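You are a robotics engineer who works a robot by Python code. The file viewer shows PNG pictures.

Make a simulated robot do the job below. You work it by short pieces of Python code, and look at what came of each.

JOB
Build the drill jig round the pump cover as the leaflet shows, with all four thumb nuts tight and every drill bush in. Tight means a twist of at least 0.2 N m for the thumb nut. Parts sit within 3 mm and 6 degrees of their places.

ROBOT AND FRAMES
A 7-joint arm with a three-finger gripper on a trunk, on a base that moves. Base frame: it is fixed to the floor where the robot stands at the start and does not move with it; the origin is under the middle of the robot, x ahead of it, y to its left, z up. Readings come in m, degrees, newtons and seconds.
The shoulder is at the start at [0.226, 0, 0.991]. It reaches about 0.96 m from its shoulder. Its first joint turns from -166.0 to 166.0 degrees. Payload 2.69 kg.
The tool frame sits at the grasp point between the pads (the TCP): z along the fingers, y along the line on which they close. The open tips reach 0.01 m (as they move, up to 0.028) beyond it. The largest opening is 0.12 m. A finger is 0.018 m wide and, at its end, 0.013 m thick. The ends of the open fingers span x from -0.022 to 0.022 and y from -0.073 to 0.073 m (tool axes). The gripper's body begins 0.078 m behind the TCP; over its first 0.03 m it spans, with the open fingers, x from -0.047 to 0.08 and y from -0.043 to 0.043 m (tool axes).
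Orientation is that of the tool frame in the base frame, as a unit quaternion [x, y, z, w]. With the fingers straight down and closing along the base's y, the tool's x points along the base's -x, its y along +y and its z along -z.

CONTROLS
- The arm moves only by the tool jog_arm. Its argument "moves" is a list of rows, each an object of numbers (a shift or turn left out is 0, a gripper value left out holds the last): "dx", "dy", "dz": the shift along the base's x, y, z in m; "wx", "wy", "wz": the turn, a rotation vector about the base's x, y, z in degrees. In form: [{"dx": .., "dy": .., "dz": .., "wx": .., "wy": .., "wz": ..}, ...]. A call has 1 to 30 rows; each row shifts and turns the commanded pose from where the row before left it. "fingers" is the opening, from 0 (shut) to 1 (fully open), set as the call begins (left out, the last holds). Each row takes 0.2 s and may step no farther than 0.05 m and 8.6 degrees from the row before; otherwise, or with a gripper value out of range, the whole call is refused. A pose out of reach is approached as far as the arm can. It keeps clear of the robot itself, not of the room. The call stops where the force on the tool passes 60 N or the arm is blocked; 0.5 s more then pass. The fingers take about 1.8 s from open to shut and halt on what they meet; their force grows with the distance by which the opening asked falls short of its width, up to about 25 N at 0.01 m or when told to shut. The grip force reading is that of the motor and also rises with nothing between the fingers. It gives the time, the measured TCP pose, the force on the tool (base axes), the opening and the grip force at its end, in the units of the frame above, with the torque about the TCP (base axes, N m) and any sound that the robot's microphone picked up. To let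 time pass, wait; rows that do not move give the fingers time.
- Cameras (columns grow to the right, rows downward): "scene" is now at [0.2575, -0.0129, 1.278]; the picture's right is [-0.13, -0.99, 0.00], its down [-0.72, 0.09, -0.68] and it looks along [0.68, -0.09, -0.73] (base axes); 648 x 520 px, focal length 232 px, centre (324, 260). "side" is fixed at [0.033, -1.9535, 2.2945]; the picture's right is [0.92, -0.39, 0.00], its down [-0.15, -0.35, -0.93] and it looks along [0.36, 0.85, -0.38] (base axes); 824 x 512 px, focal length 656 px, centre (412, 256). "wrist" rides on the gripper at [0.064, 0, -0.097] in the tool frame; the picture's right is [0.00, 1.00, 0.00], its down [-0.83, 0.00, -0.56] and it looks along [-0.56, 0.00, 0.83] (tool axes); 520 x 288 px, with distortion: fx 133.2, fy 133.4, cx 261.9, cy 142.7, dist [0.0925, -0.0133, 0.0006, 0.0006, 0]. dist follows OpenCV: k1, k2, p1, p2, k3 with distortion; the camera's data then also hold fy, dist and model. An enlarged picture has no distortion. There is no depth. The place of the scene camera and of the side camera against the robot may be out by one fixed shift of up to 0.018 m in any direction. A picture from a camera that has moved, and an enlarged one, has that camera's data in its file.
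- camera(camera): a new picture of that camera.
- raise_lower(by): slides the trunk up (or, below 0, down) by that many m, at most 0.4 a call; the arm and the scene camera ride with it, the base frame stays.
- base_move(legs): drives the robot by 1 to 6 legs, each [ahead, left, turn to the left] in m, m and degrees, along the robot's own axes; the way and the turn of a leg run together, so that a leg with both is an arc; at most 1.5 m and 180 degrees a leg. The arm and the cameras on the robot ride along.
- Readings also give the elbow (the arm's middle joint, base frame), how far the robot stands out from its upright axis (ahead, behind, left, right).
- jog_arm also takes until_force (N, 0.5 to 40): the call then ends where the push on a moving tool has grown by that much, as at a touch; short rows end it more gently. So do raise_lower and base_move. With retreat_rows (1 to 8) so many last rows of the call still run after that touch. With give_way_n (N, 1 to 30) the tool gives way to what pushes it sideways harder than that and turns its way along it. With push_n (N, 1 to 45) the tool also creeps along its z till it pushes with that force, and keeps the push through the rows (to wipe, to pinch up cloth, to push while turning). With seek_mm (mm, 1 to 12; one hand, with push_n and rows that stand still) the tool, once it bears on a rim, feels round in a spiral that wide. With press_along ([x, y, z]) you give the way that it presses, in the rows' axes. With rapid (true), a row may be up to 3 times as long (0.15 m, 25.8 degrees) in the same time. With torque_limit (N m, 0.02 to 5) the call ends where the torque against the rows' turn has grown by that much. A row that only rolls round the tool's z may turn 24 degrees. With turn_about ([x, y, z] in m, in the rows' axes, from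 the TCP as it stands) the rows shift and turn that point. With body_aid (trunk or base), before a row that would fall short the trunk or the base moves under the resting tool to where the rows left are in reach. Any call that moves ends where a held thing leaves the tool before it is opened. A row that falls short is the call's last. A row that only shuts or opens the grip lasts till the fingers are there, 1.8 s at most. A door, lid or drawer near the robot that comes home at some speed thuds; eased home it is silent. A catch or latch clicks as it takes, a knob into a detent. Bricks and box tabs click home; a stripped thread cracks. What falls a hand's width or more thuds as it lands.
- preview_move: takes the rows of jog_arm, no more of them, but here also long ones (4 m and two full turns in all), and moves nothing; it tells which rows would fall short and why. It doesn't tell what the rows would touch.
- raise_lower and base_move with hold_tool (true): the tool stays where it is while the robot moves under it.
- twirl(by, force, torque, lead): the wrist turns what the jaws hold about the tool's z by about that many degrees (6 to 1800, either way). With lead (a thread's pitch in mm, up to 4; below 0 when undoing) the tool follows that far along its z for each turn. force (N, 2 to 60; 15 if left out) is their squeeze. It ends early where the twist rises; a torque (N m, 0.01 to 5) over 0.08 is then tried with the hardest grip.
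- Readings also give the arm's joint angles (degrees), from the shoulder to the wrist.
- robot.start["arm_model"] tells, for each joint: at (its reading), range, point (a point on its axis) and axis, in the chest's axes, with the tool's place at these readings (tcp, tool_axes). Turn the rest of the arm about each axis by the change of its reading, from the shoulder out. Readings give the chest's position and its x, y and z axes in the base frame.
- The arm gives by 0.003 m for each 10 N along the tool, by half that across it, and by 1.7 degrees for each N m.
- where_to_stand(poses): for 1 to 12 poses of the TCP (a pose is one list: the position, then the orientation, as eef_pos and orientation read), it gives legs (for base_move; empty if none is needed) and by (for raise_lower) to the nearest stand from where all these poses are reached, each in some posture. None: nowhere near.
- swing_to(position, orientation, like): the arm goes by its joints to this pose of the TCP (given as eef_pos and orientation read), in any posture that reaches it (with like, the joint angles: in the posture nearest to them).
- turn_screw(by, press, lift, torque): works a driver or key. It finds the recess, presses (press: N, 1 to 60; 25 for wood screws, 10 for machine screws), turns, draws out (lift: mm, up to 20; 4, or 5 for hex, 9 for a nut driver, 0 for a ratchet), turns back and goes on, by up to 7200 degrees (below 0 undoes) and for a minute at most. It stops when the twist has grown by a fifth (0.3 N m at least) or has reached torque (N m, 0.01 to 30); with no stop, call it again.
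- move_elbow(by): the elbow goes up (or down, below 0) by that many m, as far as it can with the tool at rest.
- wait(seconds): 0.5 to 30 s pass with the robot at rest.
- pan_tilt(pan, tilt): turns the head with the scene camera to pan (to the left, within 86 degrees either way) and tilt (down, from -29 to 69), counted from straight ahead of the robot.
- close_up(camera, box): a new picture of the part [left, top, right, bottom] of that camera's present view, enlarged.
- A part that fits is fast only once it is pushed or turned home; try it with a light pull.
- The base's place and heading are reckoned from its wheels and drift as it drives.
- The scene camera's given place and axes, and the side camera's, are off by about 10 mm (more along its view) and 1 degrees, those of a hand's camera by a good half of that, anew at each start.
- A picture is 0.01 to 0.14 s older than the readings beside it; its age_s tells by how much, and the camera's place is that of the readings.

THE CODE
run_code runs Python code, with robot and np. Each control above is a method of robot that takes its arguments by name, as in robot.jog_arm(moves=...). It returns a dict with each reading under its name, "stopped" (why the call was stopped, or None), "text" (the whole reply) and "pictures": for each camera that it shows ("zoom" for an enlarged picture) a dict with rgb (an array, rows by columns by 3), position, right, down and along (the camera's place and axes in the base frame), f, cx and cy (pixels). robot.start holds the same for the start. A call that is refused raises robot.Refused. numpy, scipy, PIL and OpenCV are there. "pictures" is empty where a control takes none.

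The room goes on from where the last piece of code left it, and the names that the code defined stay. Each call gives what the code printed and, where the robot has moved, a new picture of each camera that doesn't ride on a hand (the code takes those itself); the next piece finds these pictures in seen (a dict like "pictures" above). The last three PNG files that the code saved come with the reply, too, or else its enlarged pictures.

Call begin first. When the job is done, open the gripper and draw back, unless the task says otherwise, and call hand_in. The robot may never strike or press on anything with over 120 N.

Request:
begin()

```text
The code runs in /workdir/runs/start0.
t: 0.0
eef_pos: [0.3954, -0.2667, 1.0006]
orientation: [0.001, 1.0, 0.0, 0.0]
force: [-0.4, -0.1, -0.4]
moment: [0.03, 0.01, 0.01]
finger_gap: 0.1197
grip_force: 0.1
joint angles: [-14.8, 114.3, 58.6, 124.2, 52.0, 99.4, 60.5]
elbow: [0.544, 0.0538, 1.1571]
trunk travel left (down, up): [-0.568, 0.045]
robot x, y, heading: [0.0014, 0.0038, -0.4]
stands out: [0.622, 0.306, 0.306, 0.348]
chest position: [0.1256, -0.0001, 0.9908]
chest axes: [[1.0, 0.0, 0.0], [0.0, 1.0, 0.0], [0.0, 0.0, 1.0]]
head pan, tilt: [-7.3, 46.9]
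at 0 s; pictures: scene, side
```

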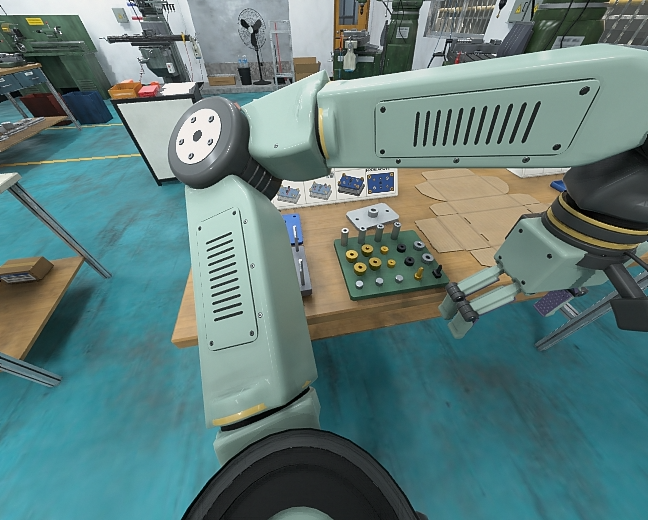

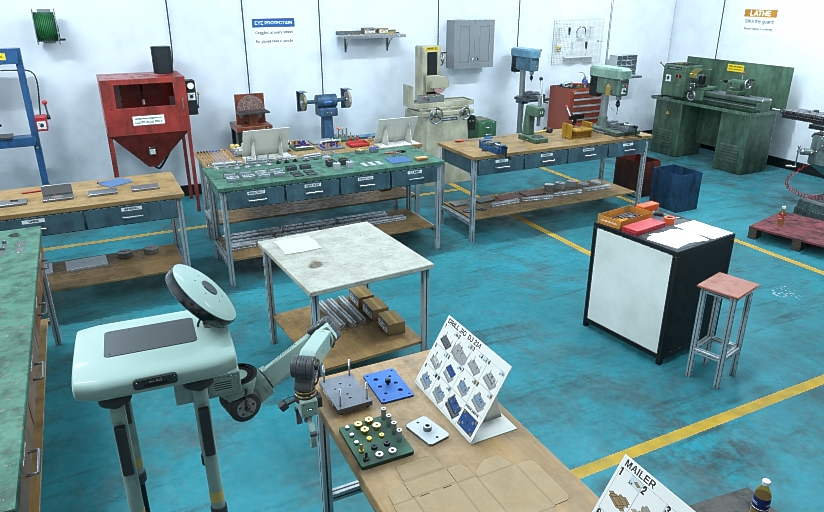

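```python
print(robot.start.keys())
print(robot.start['arm_model'])
print(robot.start['text'])
r=robot.close_up(camera='side', box=[400,305,530,450])
from PIL import Image
def save(r,name,k=None):
    p=r['pictures']
    k=k or list(p.keys())[0]
    Image.fromarray(p[k]['rgb']).save(name+'.png')
    return p[k]
p=save(r,'a'); print(p['rgb'].shape)
r=robot.close_up(camera='side', box=[310,345,460,480]); save(r,'b')
r=robot.camera(camera='wrist'); p=save(r,'c'); print({k:v for k,v in p.items() if k!='rgb'})
```

```text
dict_keys(['stopped', 'text', 't', 'eef_pos', 'orientation', 'force', 'moment', 'finger_gap', 'grip_force', 'joint angles', 'elbow', 'trunk travel left (down, up)', 'robot x, y, heading', 'stands out', 'chest position', 'chest axes', 'head pan, tilt', 'pictures', 'arm_model'])
{'at': [-14.84, 114.26, 58.56, 124.17, 52.02, 99.36, 60.52], 'range': [[-164.0, 164.0], [-66.0, 124.0], [-147.0, 147.0], [2.0, 147.0], [-164.0, 164.0], [-115.0, 115.0], [-172.0, 172.0]], 'point': [[0.1, 0.0, 0.1], [0.1, 0.0, 0.0], [0.1952, 0.0252, 0.0444], [0.4177, 0.053, 0.1647], [0.3877, -0.0565, 0.2048], [0.2688, -0.2668, 0.2447], [0.2688, -0.2668, 0.1747]], 'axis': [[0.0, 0.0, -1.0], [0.2561, -0.9667, 0.0], [0.8813, 0.2335, 0.4108], [0.4724, -0.4145, -0.7778], [-0.4857, -0.8589, 0.1628], [0.8705, -0.4922, -0.0002], [-0.0002, -0.0001, -1.0]], 'slides': [False, False, False, False, False, False, False], 'tcp': [0.2687, -0.2668, 0.0093], 'tool_axes': [[-1.0, 0.0002, 0.0002], [0.0002, 1.0, -0.0001], [-0.0002, -0.0001, -1.0]]}
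t: 0.0
eef_pos: [0.3954, -0.2667, 1.0006]
orientation: [0.001, 1.0, 0.0, 0.0]
force: [-0.4, -0.1, -0.4]
moment: [0.03, 0.01, 0.01]
finger_gap: 0.1197
grip_force: 0.1
joint angles: [-14.8, 114.3, 58.6, 124.2, 52.0, 99.4, 60.5]
elbow: [0.544, 0.0538, 1.1571]
trunk travel left (down, up): [-0.568, 0.045]
robot x, y, heading: [0.0014, 0.0038, -0.4]
stands out: [0.622, 0.306, 0.306, 0.348]
chest position: [0.1256, -0.0001, 0.9908]
chest axes: [[1.0, 0.0, 0.0], [0.0, 1.0, 0.0], [0.0, 0.0, 1.0]]
head pan, tilt: [-7.3, 46.9]
(512, 824, 3)
{'position': array([ 0.3322, -0.2679,  1.0973]), 'right': array([-0.0052,  1.    ,  0.0017]), 'down': array([0.8316, 0.0034, 0.5553]), 'along': array([ 0.5553,  0.0043, -0.8316]), 'f': 133.2, 'cx': 261.9, 'cy': 142.7, 'fy': 133.4, 'dist': array([ 0.0925, -0.0133,  0.0006,  0.0006,  0.    ]), 'model': 'radial', 'age_s': 0.047}
at 0 s; pictures: a.png, b.png, c.png
```

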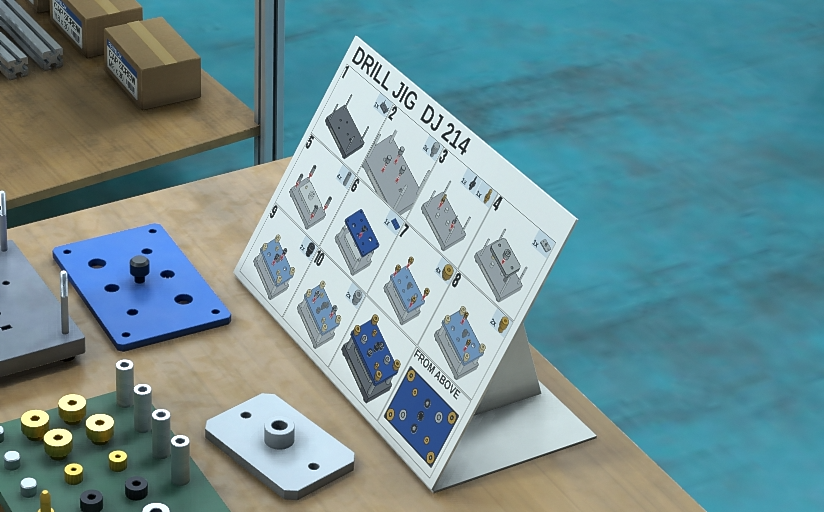

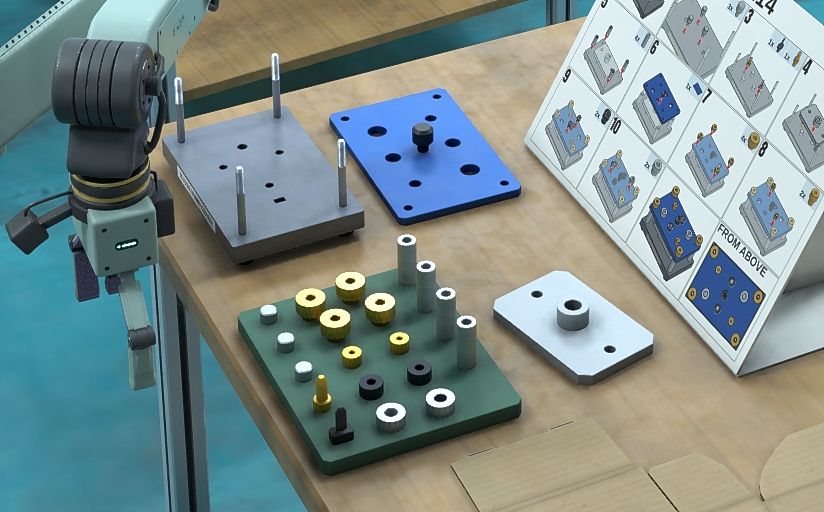

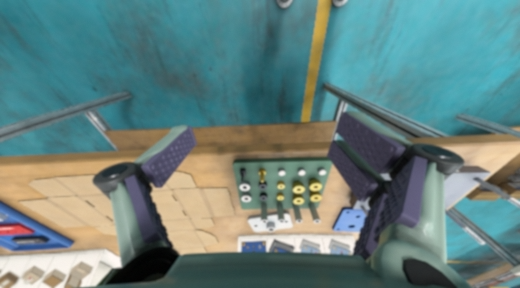

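```python
r=robot.close_up(camera='scene', box=[320,190,460,310]); p=save(r,'a'); print({k:v for k,v in p.items() if k!='rgb'})
r=robot.close_up(camera='side', box=[412,312,516,376]); save(r,'b')
r=robot.close_up(camera='side', box=[412,376,516,446]); save(r,'c')
for k,p in robot.start['pictures'].items(): print(k,{k:v for k,v in p.items() if k!='rgb'})
```

```text
{'position': array([ 0.2575, -0.0129,  1.278 ]), 'right': array([-0.1265, -0.992 ,  0.    ]), 'down': array([-0.7246,  0.0924, -0.683 ]), 'along': array([ 0.6775, -0.0864, -0.7304]), 'f': 1004.1, 'cx': 38.0, 'cy': 303.3, 'age_s': 0.038}
scene {'position': array([ 0.2575, -0.0129,  1.278 ]), 'right': array([-0.1265, -0.992 ,  0.    ]), 'down': array([-0.7246,  0.0924, -0.683 ]), 'along': array([ 0.6775, -0.0864, -0.7304]), 'f': 231.7, 'cx': 324.0, 'cy': 260.0, 'age_s': 0.038}
wrist {'position': array([ 0.3322, -0.2679,  1.0973]), 'right': array([-0.0052,  1.    ,  0.0017]), 'down': array([0.8316, 0.0034, 0.5553]), 'along': array([ 0.5553,  0.0043, -0.8316]), 'f': 133.2, 'cx': 261.9, 'cy': 142.7, 'fy': 133.4, 'dist': array([ 0.0925, -0.0133,  0.0006,  0.0006,  0.    ]), 'model': 'radial', 'age_s': 0.047}
side {'position': array([ 0.033 , -1.9535,  2.2945]), 'right': array([ 0.9202, -0.3915,  0.    ]), 'down': array([-0.147 , -0.3455, -0.9268]), 'along': array([ 0.3629,  0.8529, -0.3755]), 'f': 656.0, 'cx': 412.0, 'cy': 256.0, 'age_s': 0.075}
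at 0 s; pictures: a.png, b.png, c.png
```

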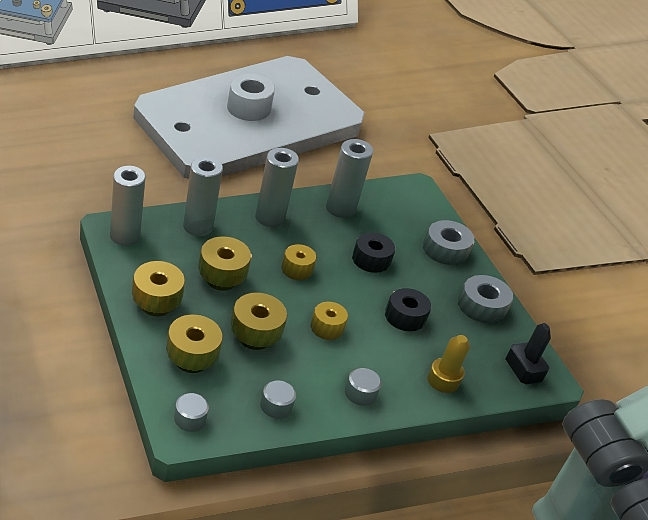

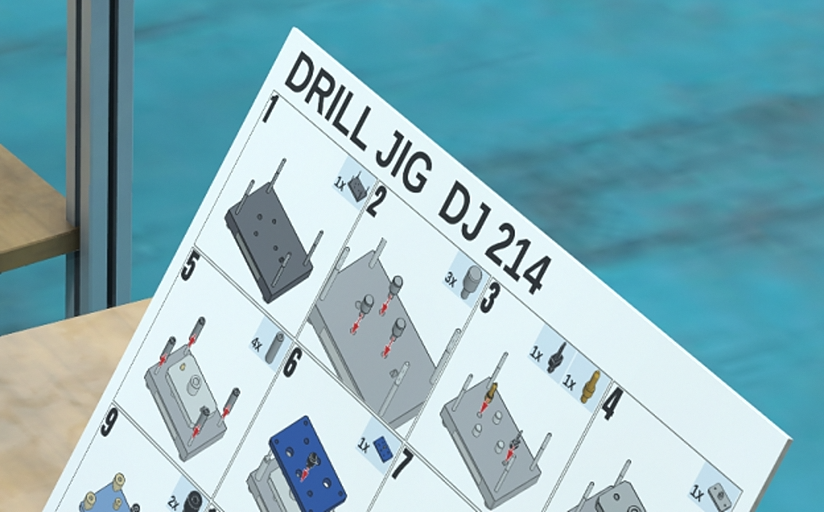

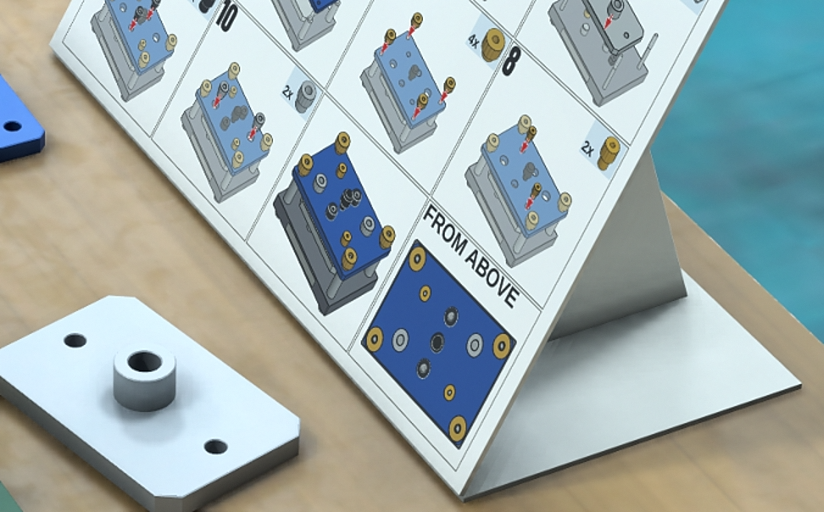

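```python
import time, cv2
from scipy.spatial.transform import Rotation as R
np.set_printoptions(precision=4, suppress=True)
def ray(p,u,v):
    if 'dist' in p and p['dist'] is not None and np.any(p['dist']):
        K=np.array([[p['f'],0,p['cx']],[0,p.get('fy',p['f']),p['cy']],[0,0,1]])
        x,y=cv2.undistortPoints(np.array([[[u,v]]],float),K,np.array(p['dist']))[0,0]
    else:
        x=(u-p['cx'])/p['f']; y=(v-p['cy'])/p.get('fy',p['f'])
    d=x*np.array(p['right'])+y*np.array(p['down'])+np.array(p['along'])
    return np.array(p['position']),d/np.linalg.norm(d)
def onz(p,u,v,z):
    o,d=ray(p,u,v); return o+d*(z-o[2])/d[2]
def tri(obs):
    A=np.zeros((3,3));b=np.zeros(3)
    rs=[ray(*o) for o in obs]
    for o,d in rs:
        M=np.eye(3)-np.outer(d,d);A+=M;b+=M@o
    X=np.linalg.solve(A,b)
    return X,[np.linalg.norm(np.cross(X-o,d)) for o,d in rs]
def proj(p,X):
    X=np.asarray(X,float)-p['position']
    z=X@p['along']; x=X@p['right']/z; y=X@p['down']/z
    if 'dist' in p and p['dist'] is not None and np.any(p['dist']):
        k1,k2,p1,p2,k3=p['dist']; r2=x*x+y*y; s=1+k1*r2+k2*r2*r2+k3*r2**3
        x,y=x*s+2*p1*x*y+p2*(r2+2*x*x), y*s+p1*(r2+2*y*y)+2*p2*x*y
    return np.stack([p['cx']+p['f']*x,p['cy']+p.get('fy',p['f'])*y],-1)
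ps=robot.close_up(camera='scene', box=[320,190,460,310])['pictures']['zoom']
pd=robot.close_up(camera='side', box=[310,345,460,480])['pictures']['zoom']
for n,a,b in [('spacer1',(128,174),(407,240)),('spacer4',(357,147),(467,322)),('btn1',(191,405),(268,311)),('hub',(252,86),(573,306)),('hole',(182,127),(537,294))]:
    print(n,tri([(ps,*a),(pd,*b)]))
print(robot.preview_move(moves=[{'dx':0.0,'dy':-0.15,'dz':0.0}])['text'])
```

```text
spacer1 (array([ 0.7001, -0.1183,  0.9141]), [np.float64(0.008427254577650858), np.float64(0.00842725457765068)])
spacer4 (array([ 0.7049, -0.2558,  0.9158]), [np.float64(0.008002900337843288), np.float64(0.008002900337843207)])
btn1 (array([ 0.5584, -0.1258,  0.8815]), [np.float64(0.008953796201500852), np.float64(0.008953796201500632)])
hub (array([ 0.8207, -0.2302,  0.8812]), [np.float64(0.008170392888921135), np.float64(0.008170392888921196)])
hole (array([ 0.8062, -0.1793,  0.8632]), [np.float64(0.009154074115244937), np.float64(0.009154074115244687)])
every row is in reach
at 0 s; pictures: scene, side, 008_zoom.png, 009_zoom.png
```

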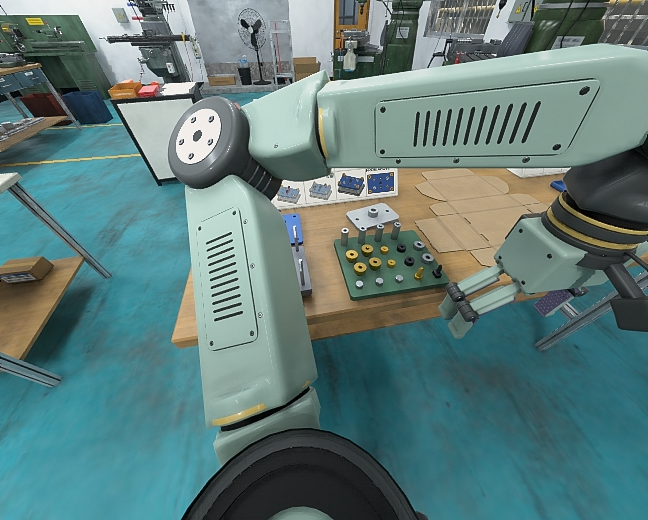

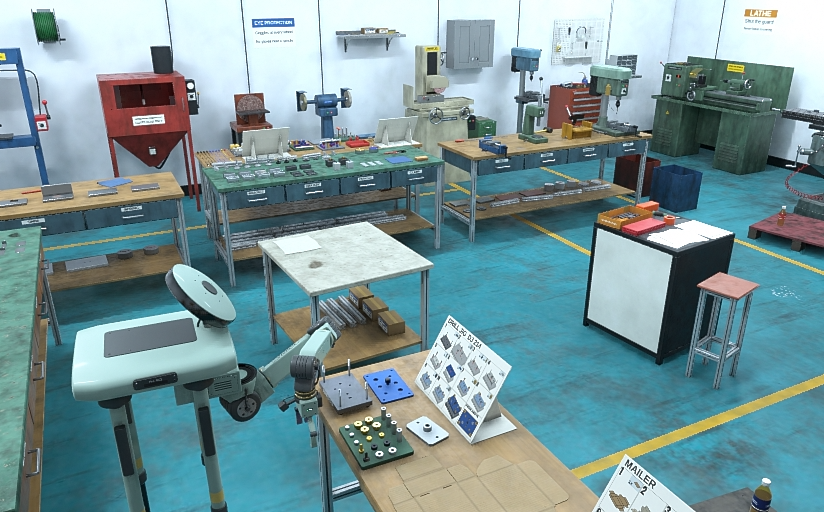

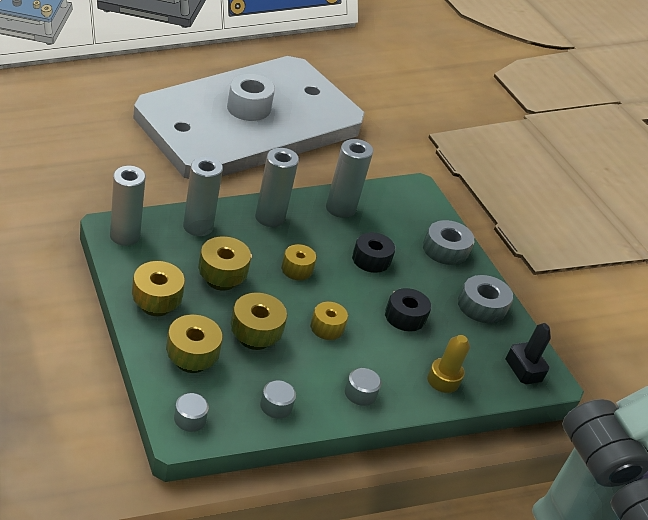

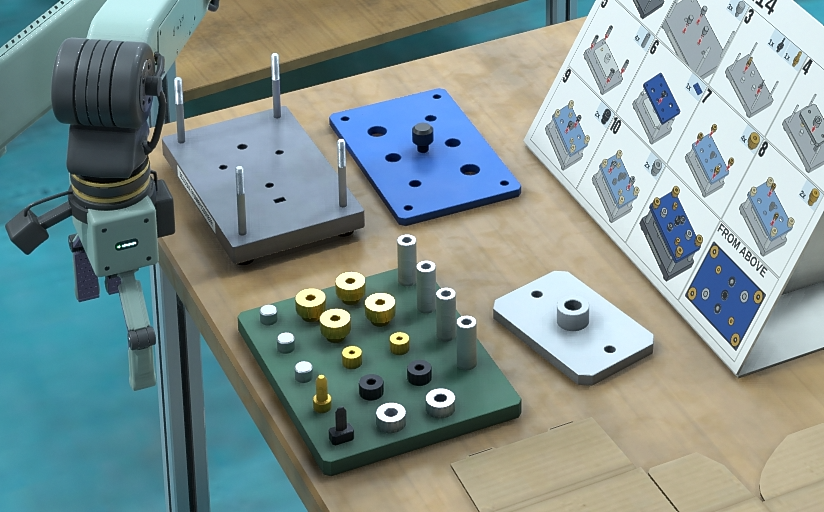

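```python
S={'r':robot.start}
def upd(r):
    S['r']=r; return r
def pos(): return np.array(S['r']['eef_pos'])
def quat(): return np.array(S['r']['orientation'])
def brief(r):
    print('t',r['t'],'pos',r['eef_pos'],'q',r['orientation'],'F',r['force'],'M',r['moment'],'gap',r['finger_gap'],'grip',r['grip_force'],'stopped',r['stopped'])
rows=[{'dx':-0.005,'dy':-0.04,'dz':0.008}]*10
print(robot.preview_move(moves=rows)['text'])
r=upd(robot.jog_arm(moves=rows)); print(r['text']); print(r.keys())
```

```text
would fall short: row 10 (row 10: joint 6 at its end (1 is at the shoulder); short by 0.029 m and 0.0 degrees; no clear posture reaches the last pose from here; it does with the base 0.0 m ahead and -0.1 to the left; it does with the tool turned by [-30.0, 0.0, 0.0] degrees about the base axes; with body_aid the robot looks for a place from which the rows are in reach)
t: 2.8
eef_pos: [0.3481, -0.6378, 1.076]
orientation: [0.001, 1.0, 0.0, -0.001]
force: [0.3, -0.6, 0.1]
moment: [-0.02, 0.0, 0.01]
finger_gap: 0.1197
grip_force: 0.1
joint angles: [73.0, 117.0, 97.4, 10.9, 77.2, 115.2, 95.0]
elbow: [0.2856, -0.3205, 1.1496]
out of reach, approached as far as the arm can: row 10 (row 10: joint 6 at its end (1 is at the shoulder); short by 0.03 m and 0.0 degrees)
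joints allow a turn about the tool's z of: [80.0, -10.0]
trunk travel left (down, up): [-0.568, 0.045]
robot x, y, heading: [0.0014, 0.0038, -0.4]
stands out: [0.396, 0.306, 0.306, 0.719]
chest position: [0.1265, -0.0008, 0.9918]
chest axes: [[1.0, 0.0001, -0.0001], [-0.0001, 1.0, 0.0], [0.0001, 0.0, 1.0]]
head pan, tilt: [-7.3, 46.9]
dict_keys(['stopped', 'text', 't', 'eef_pos', 'orientation', 'force', 'moment', 'finger_gap', 'grip_force', 'joint angles', 'elbow', 'out of reach, approached as far as the arm can', "joints allow a turn about the tool's z of", 'trunk travel left (down, up)', 'robot x, y, heading', 'stands out', 'chest position', 'chest axes', 'head pan, tilt', 'pictures'])
at 3 s; pictures: scene, side
```

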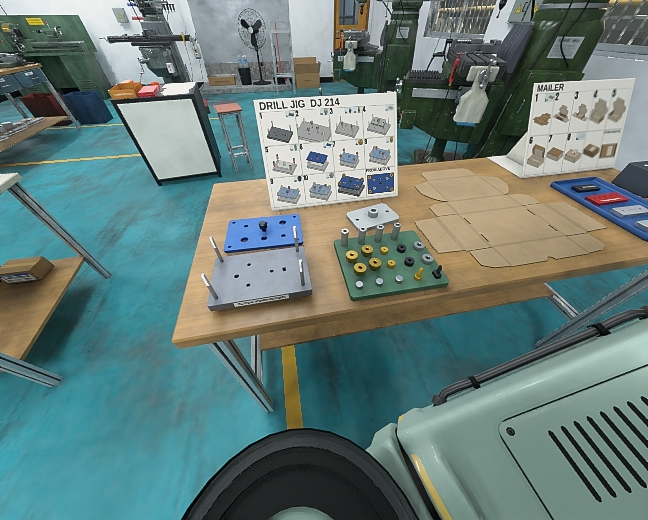

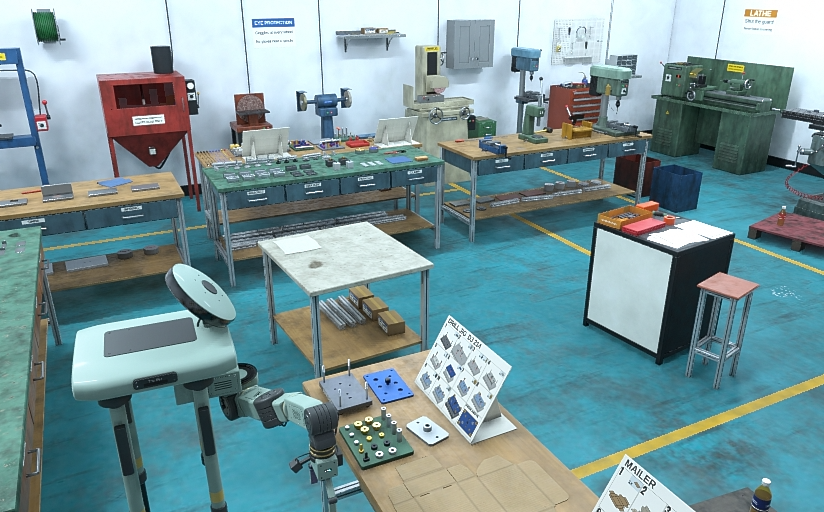

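```python
def zoom(cam,box,name=None,scale=1):
    r=robot.close_up(camera=cam, box=[float(b) for b in box]); p=r['pictures']['zoom']
    if name:
        im=Image.fromarray(p['rgb'])
        if scale!=1: im=im.resize((int(im.width*scale),int(im.height*scale)),Image.BICUBIC)
        im.save(name+'.png')
    return p
L0=zoom('scene',[250,88,402,210],'a',2)
L1=zoom('scene',[252,102,332,166],'b',2)
L2=zoom('scene',[322,100,402,164],'c',2)
```

```text
at 3 s; pictures: a.png, b.png, c.png
```

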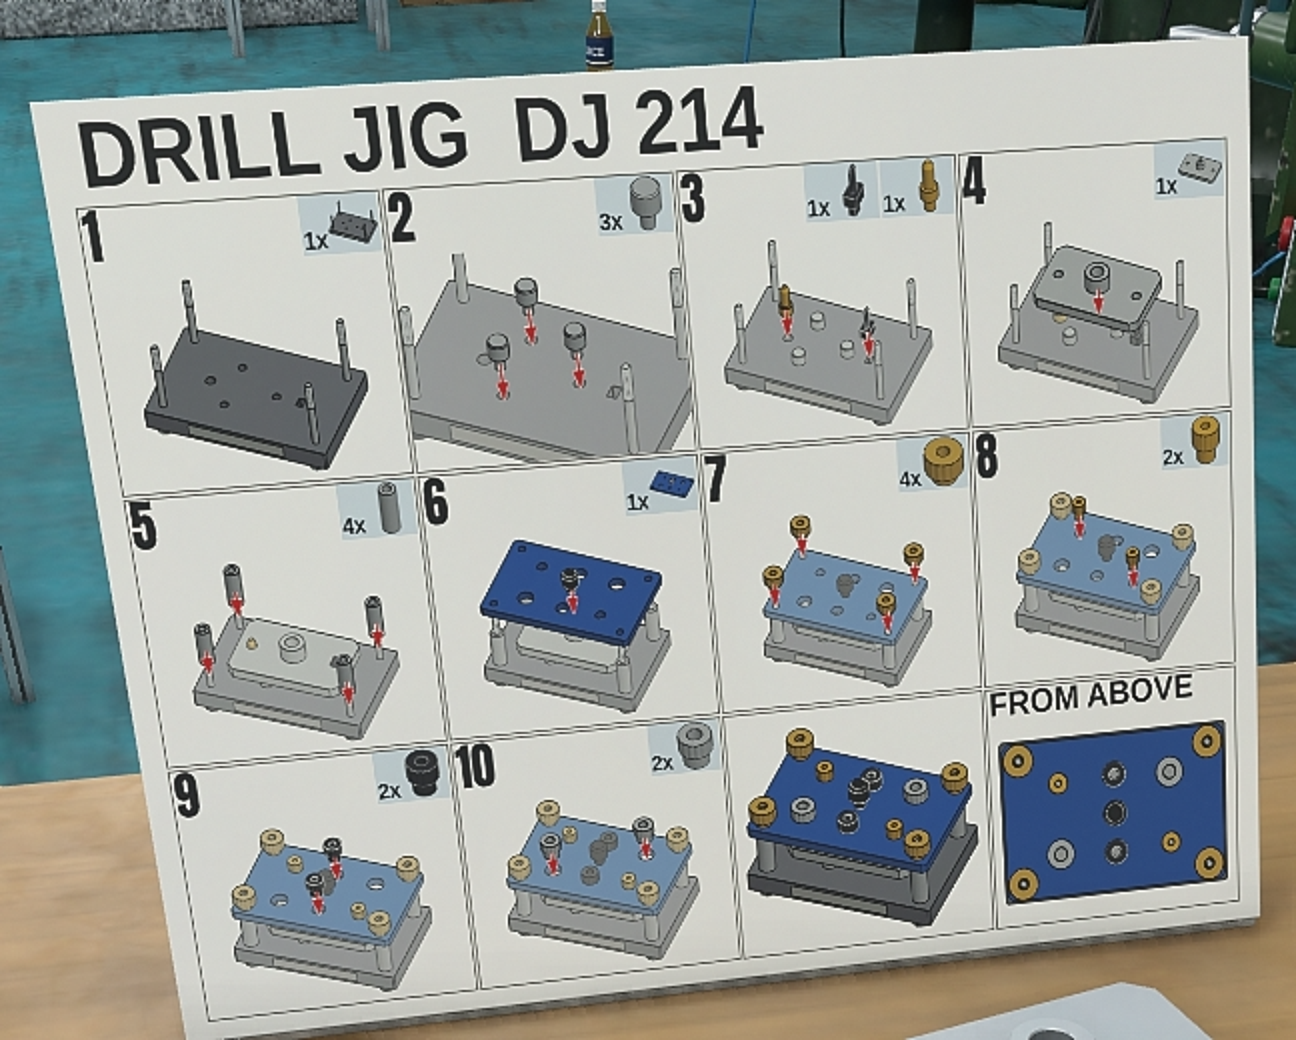

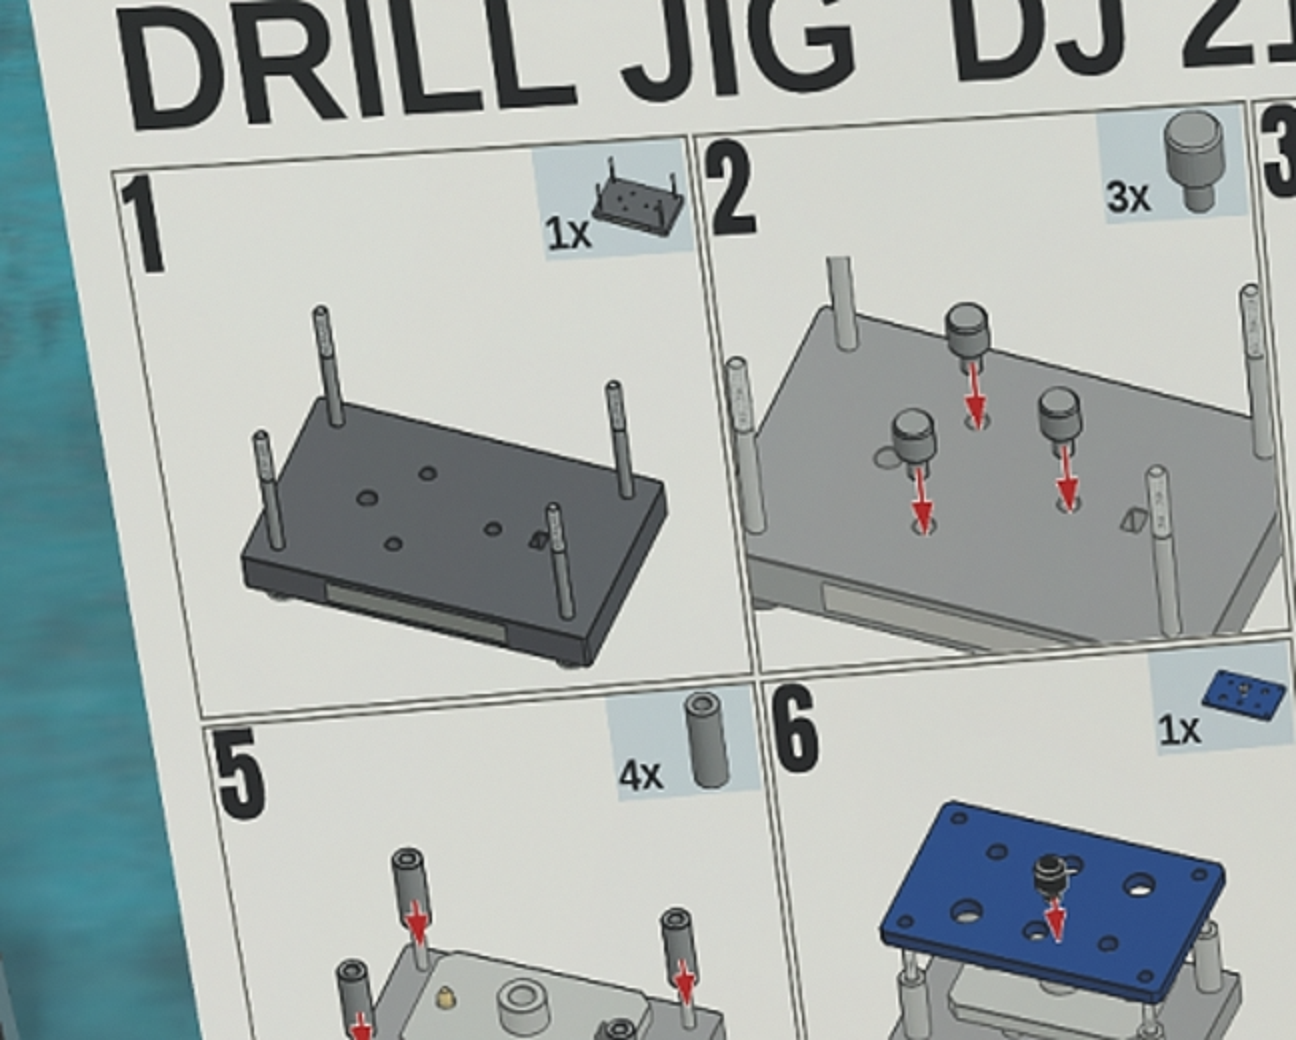

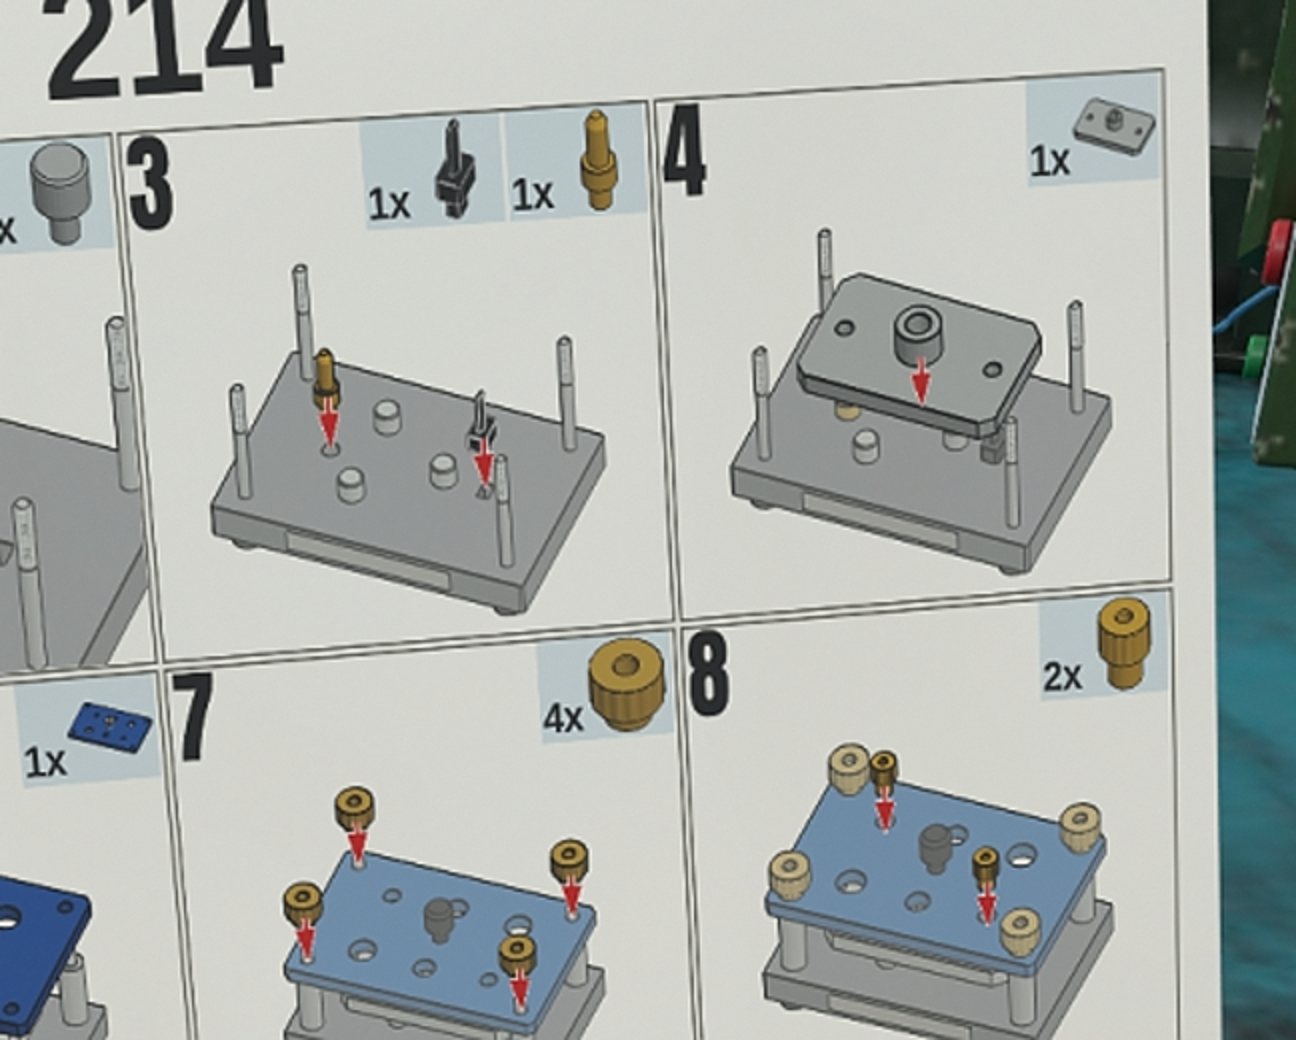

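```python
L3=zoom('scene',[320,140,402,205],'a',2)
B0=zoom('scene',[195,205,325,315],'b',2)
T0=zoom('scene',[328,198,456,306],'c',2)
```

```text
at 3 s; pictures: a.png, b.png, c.png
```

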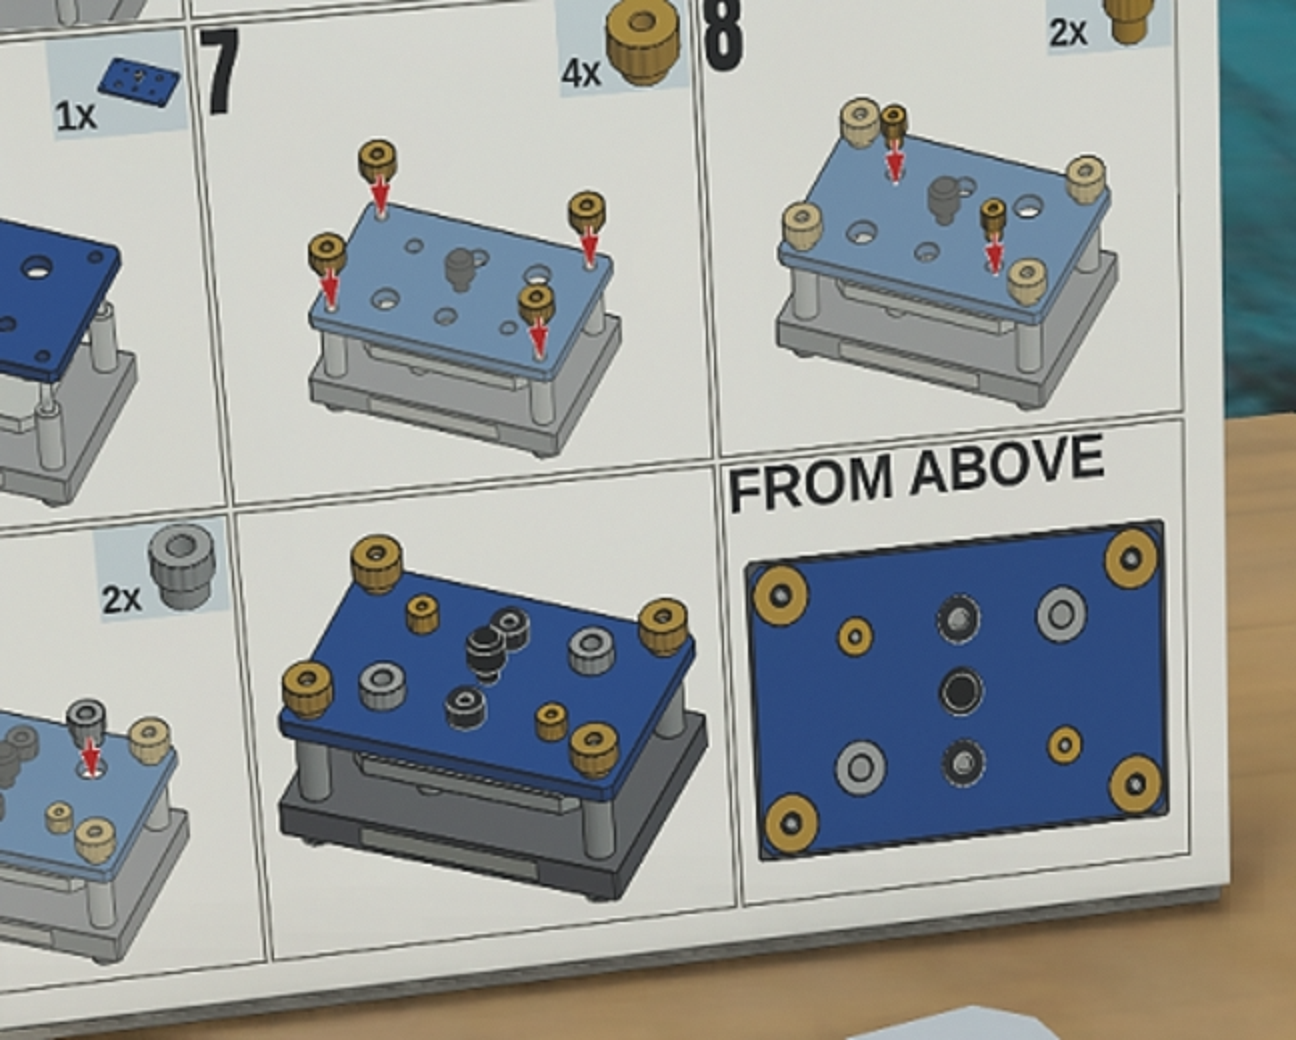

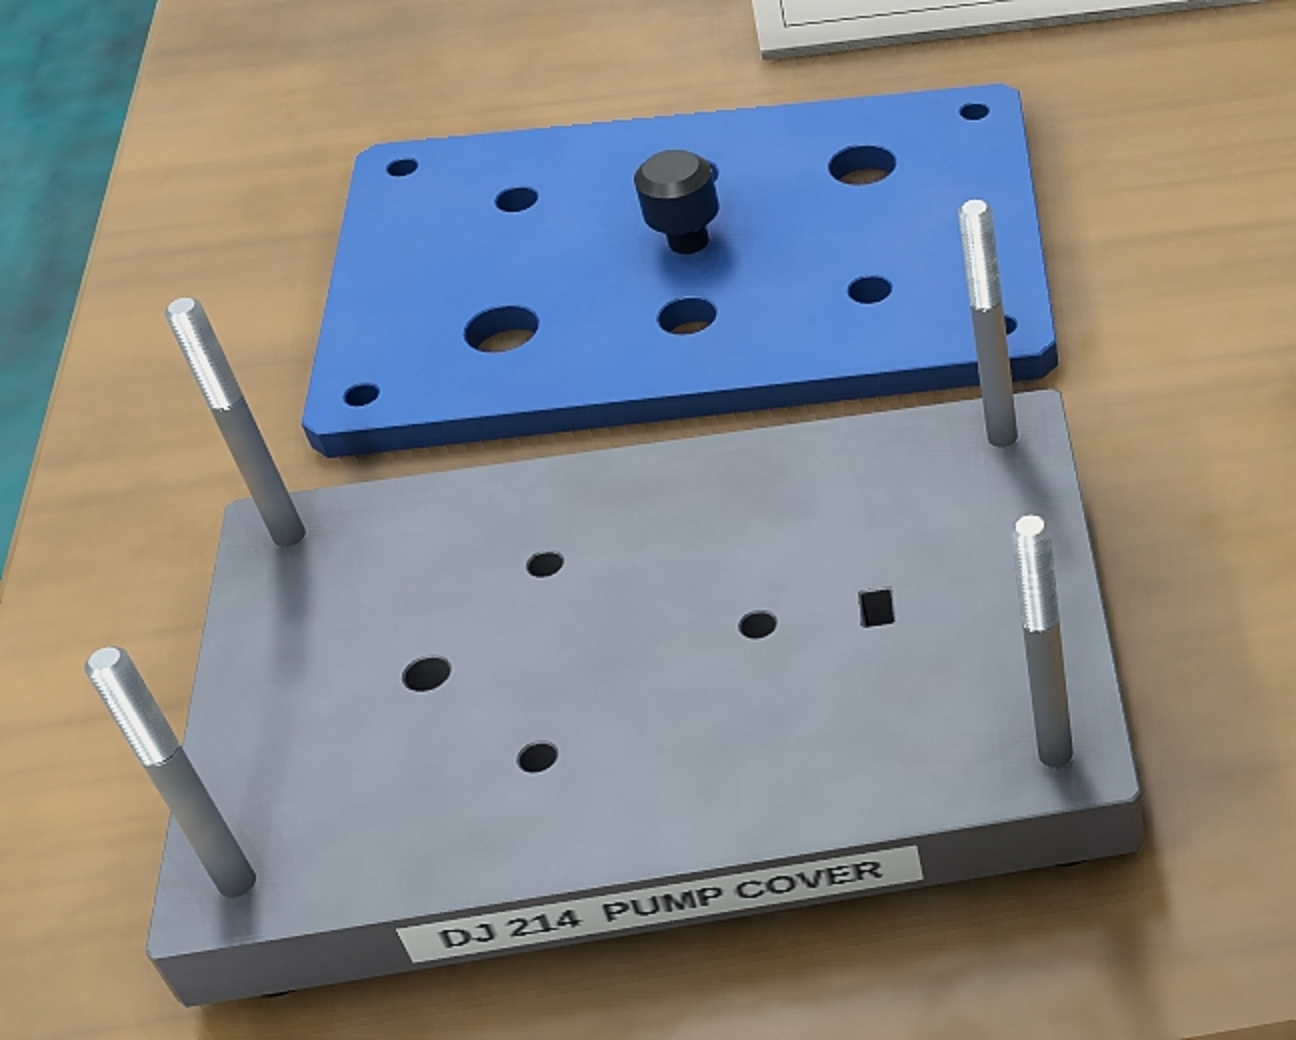

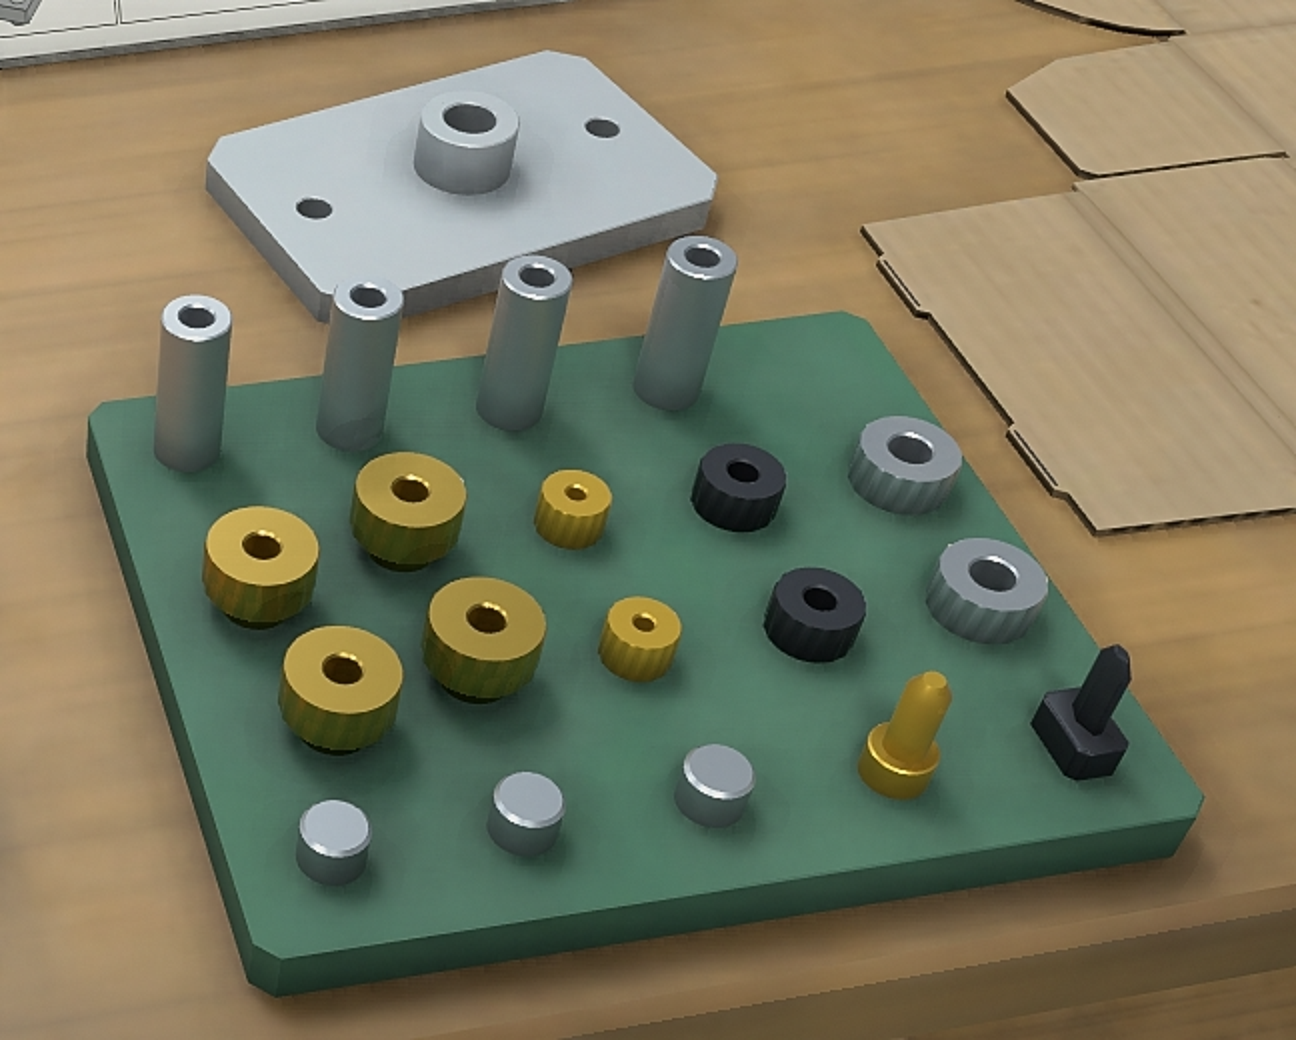

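```python
for n,a,b in [('studFL',(104,657),(178,81)),('studBL',(181,305),(275,56)),('studBR',(974,207),(341,142)),('studFR',(1029,523),(240,169)),('holeRound',(426,673),(242,147)),('holeSq',(876,608),(279,200)),('knob',(673,167),(422,129)),('bigHole',(501,328),(377,131))]:
    X,e=tri([(B0,a[0]/2,a[1]/2),(pd,*b)]); print(n,X,e[0])
for P in ([0.56,-0.12,0.89],[0.56,-0.3,0.89],[0.82,-0.23,0.89],[0.6,0.15,0.9],[0.78,0.08,0.9],[0.6,0.1,1.0],[0.6,-0.1,1.05]):
    d=np.array(P)-pos()
    print(P,robot.preview_move(moves=[dict(dx=d[0],dy=d[1],dz=d[2])])['text'])
```

```text
studFL [0.5667 0.181  0.9489] 0.0083493702117391
studBL [0.6733 0.1881 0.9487] 0.008103020802300137
studBR [0.6797 0.0036 0.9538] 0.008029895204161868
studFR [ 0.5742 -0.0039  0.9553] 0.008499410458967644
holeRound [0.6183 0.1444 0.8779] 0.010077020155803291
holeSq [0.6225 0.0366 0.881 ] 0.009881159967734005
knob [0.7981 0.0945 0.8843] 0.008618503176422819
bigHole [0.7671 0.1485 0.8562] 0.010139275645199829
[0.56, -0.12, 0.89] every row is in reach
[0.56, -0.3, 0.89] every row is in reach
[0.82, -0.23, 0.89] every row is in reach
[0.6, 0.15, 0.9] every row is in reach
[0.78, 0.08, 0.9] every row is in reach
[0.6, 0.1, 1.0] every row is in reach
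[0.6, -0.1, 1.05] every row is in reach
at 3 s; pictures: scene, side
```

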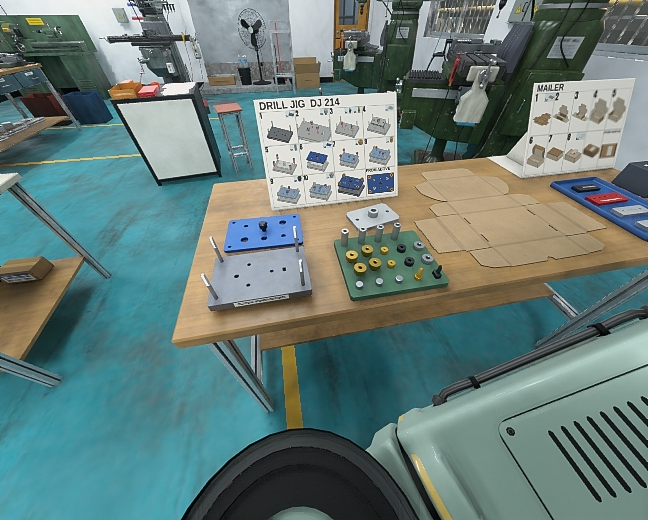

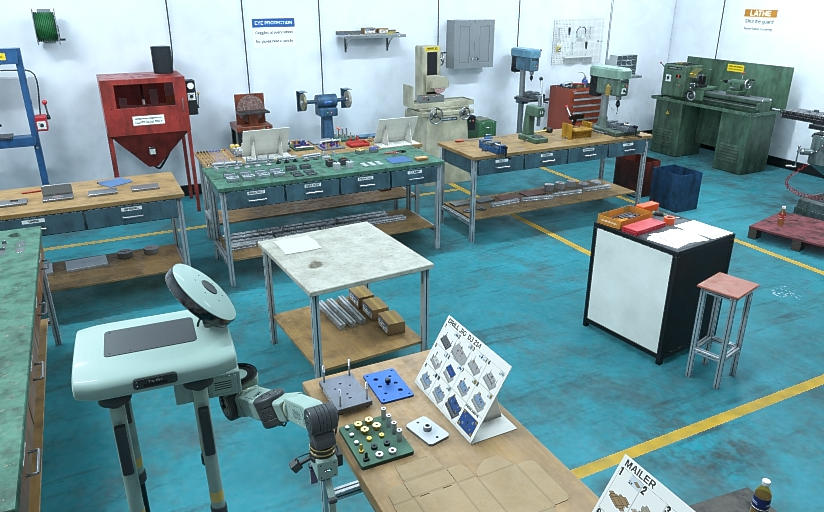

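```python
R0=R.from_quat([0,1,0,0])
def Rt(yaw=0,pitch=0,roll=0):
    return R.from_euler('z',yaw,degrees=True)*R.from_euler('y',pitch,degrees=True)*R.from_euler('x',roll,degrees=True)*R0
def rot(): return R.from_quat(quat())
def mkrows(d,w,step=0.04,astep=8.0):
    d=np.asarray(d,float);w=np.asarray(w,float)
    n=int(max(1,np.ceil(np.linalg.norm(d)/step),np.ceil(np.linalg.norm(w)/astep)))
    return [dict(dx=d[0]/n,dy=d[1]/n,dz=d[2]/n,wx=w[0]/n,wy=w[1]/n,wz=w[2]/n) for _ in range(n)]
LOG=[]
def jog(rows,**k):
    r=upd(robot.jog_arm(moves=[{a:float(b) for a,b in x.items()} for x in rows],**k))
    LOG.append((rows,k,{a:b for a,b in r.items() if a not in('pictures','text')}))
    for key in r:
        if 'out of reach' in key or 'sound' in key or 'heard' in key: print('!!',key,r[key])
    if r['stopped']: print('stopped:',r['stopped'])
    return r
def goto(P,Rw=None,step=0.04,astep=8.0,**k):
    d=np.asarray(P,float)-pos()
    w=np.zeros(3) if Rw is None else (Rw*rot().inv()).as_rotvec(degrees=True)
    rows=mkrows(d,w,step,astep)
    for i in range(0,len(rows),30):
        r=jog(rows[i:i+30],**k)
        if r['stopped']: break
    return r
def err(P,Rw): return (pos()-P)*1000,(rot()*Rw.inv()).as_rotvec(degrees=True)
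P=np.array([0.56,-0.2,1.03])
r=goto(P,Rt(0)); print(r['text']); print(err(P,Rt(0)))
r=goto(P,Rt(0)); brief(r); print(err(P,Rt(0)))
r=robot.camera(camera='wrist'); p=r['pictures']['wrist']; Image.fromarray(p['rgb']).resize((1040,576),Image.BICUBIC).save('a.png'); print(r['text'])
z=zoom('wrist',[160,60,360,270],'b',2); print({k:v for k,v in z.items() if k!='rgb'},z['rgb'].shape)
```

```text
t: 6.2
eef_pos: [0.5563, -0.1969, 1.028]
orientation: [0.001, 1.0, -0.001, 0.0]
force: [0.8, -0.4, -0.2]
moment: [-0.01, 0.0, -0.02]
finger_gap: 0.1197
grip_force: 0.2
joint angles: [-29.8, 110.1, 60.1, 109.7, 59.3, 108.7, 89.5]
elbow: [0.5297, 0.1366, 1.1279]
joints allow a turn about the tool's z of: [80.0, -270.0]
trunk travel left (down, up): [-0.568, 0.045]
robot x, y, heading: [0.0014, 0.0038, -0.4]
stands out: [0.62, 0.306, 0.306, 0.306]
chest position: [0.126, -0.0, 0.9888]
chest axes: [[1.0, -0.0001, 0.0002], [0.0001, 1.0, 0.0001], [-0.0002, -0.0001, 1.0]]
head pan, tilt: [-7.3, 46.9]
(array([-3.7,  3.1, -2. ]), array([-0.1146,  0.    , -0.1146]))
t 6.8 pos [0.5626, -0.2013, 1.0304] q [0.0, 1.0, 0.0, -0.002] F [0.3, 0.8, 0.0] M [-0.04, 0.02, -0.02] gap 0.1197 grip 0.1 stopped None
(array([ 2.6, -1.3,  0.4]), array([0.    , 0.2292, 0.    ]))
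taken
{'position': array([ 0.499 , -0.2017,  1.1271]), 'right': array([-0.0035,  1.    ,  0.0016]), 'down': array([0.832 , 0.0021, 0.5547]), 'along': array([ 0.5547,  0.0032, -0.832 ]), 'f': 193.2, 'cx': 262.5, 'cy': 116.1, 'age_s': 0.046} (289, 520, 3)
at 7 s; pictures: scene, side, a.png, b.png
```

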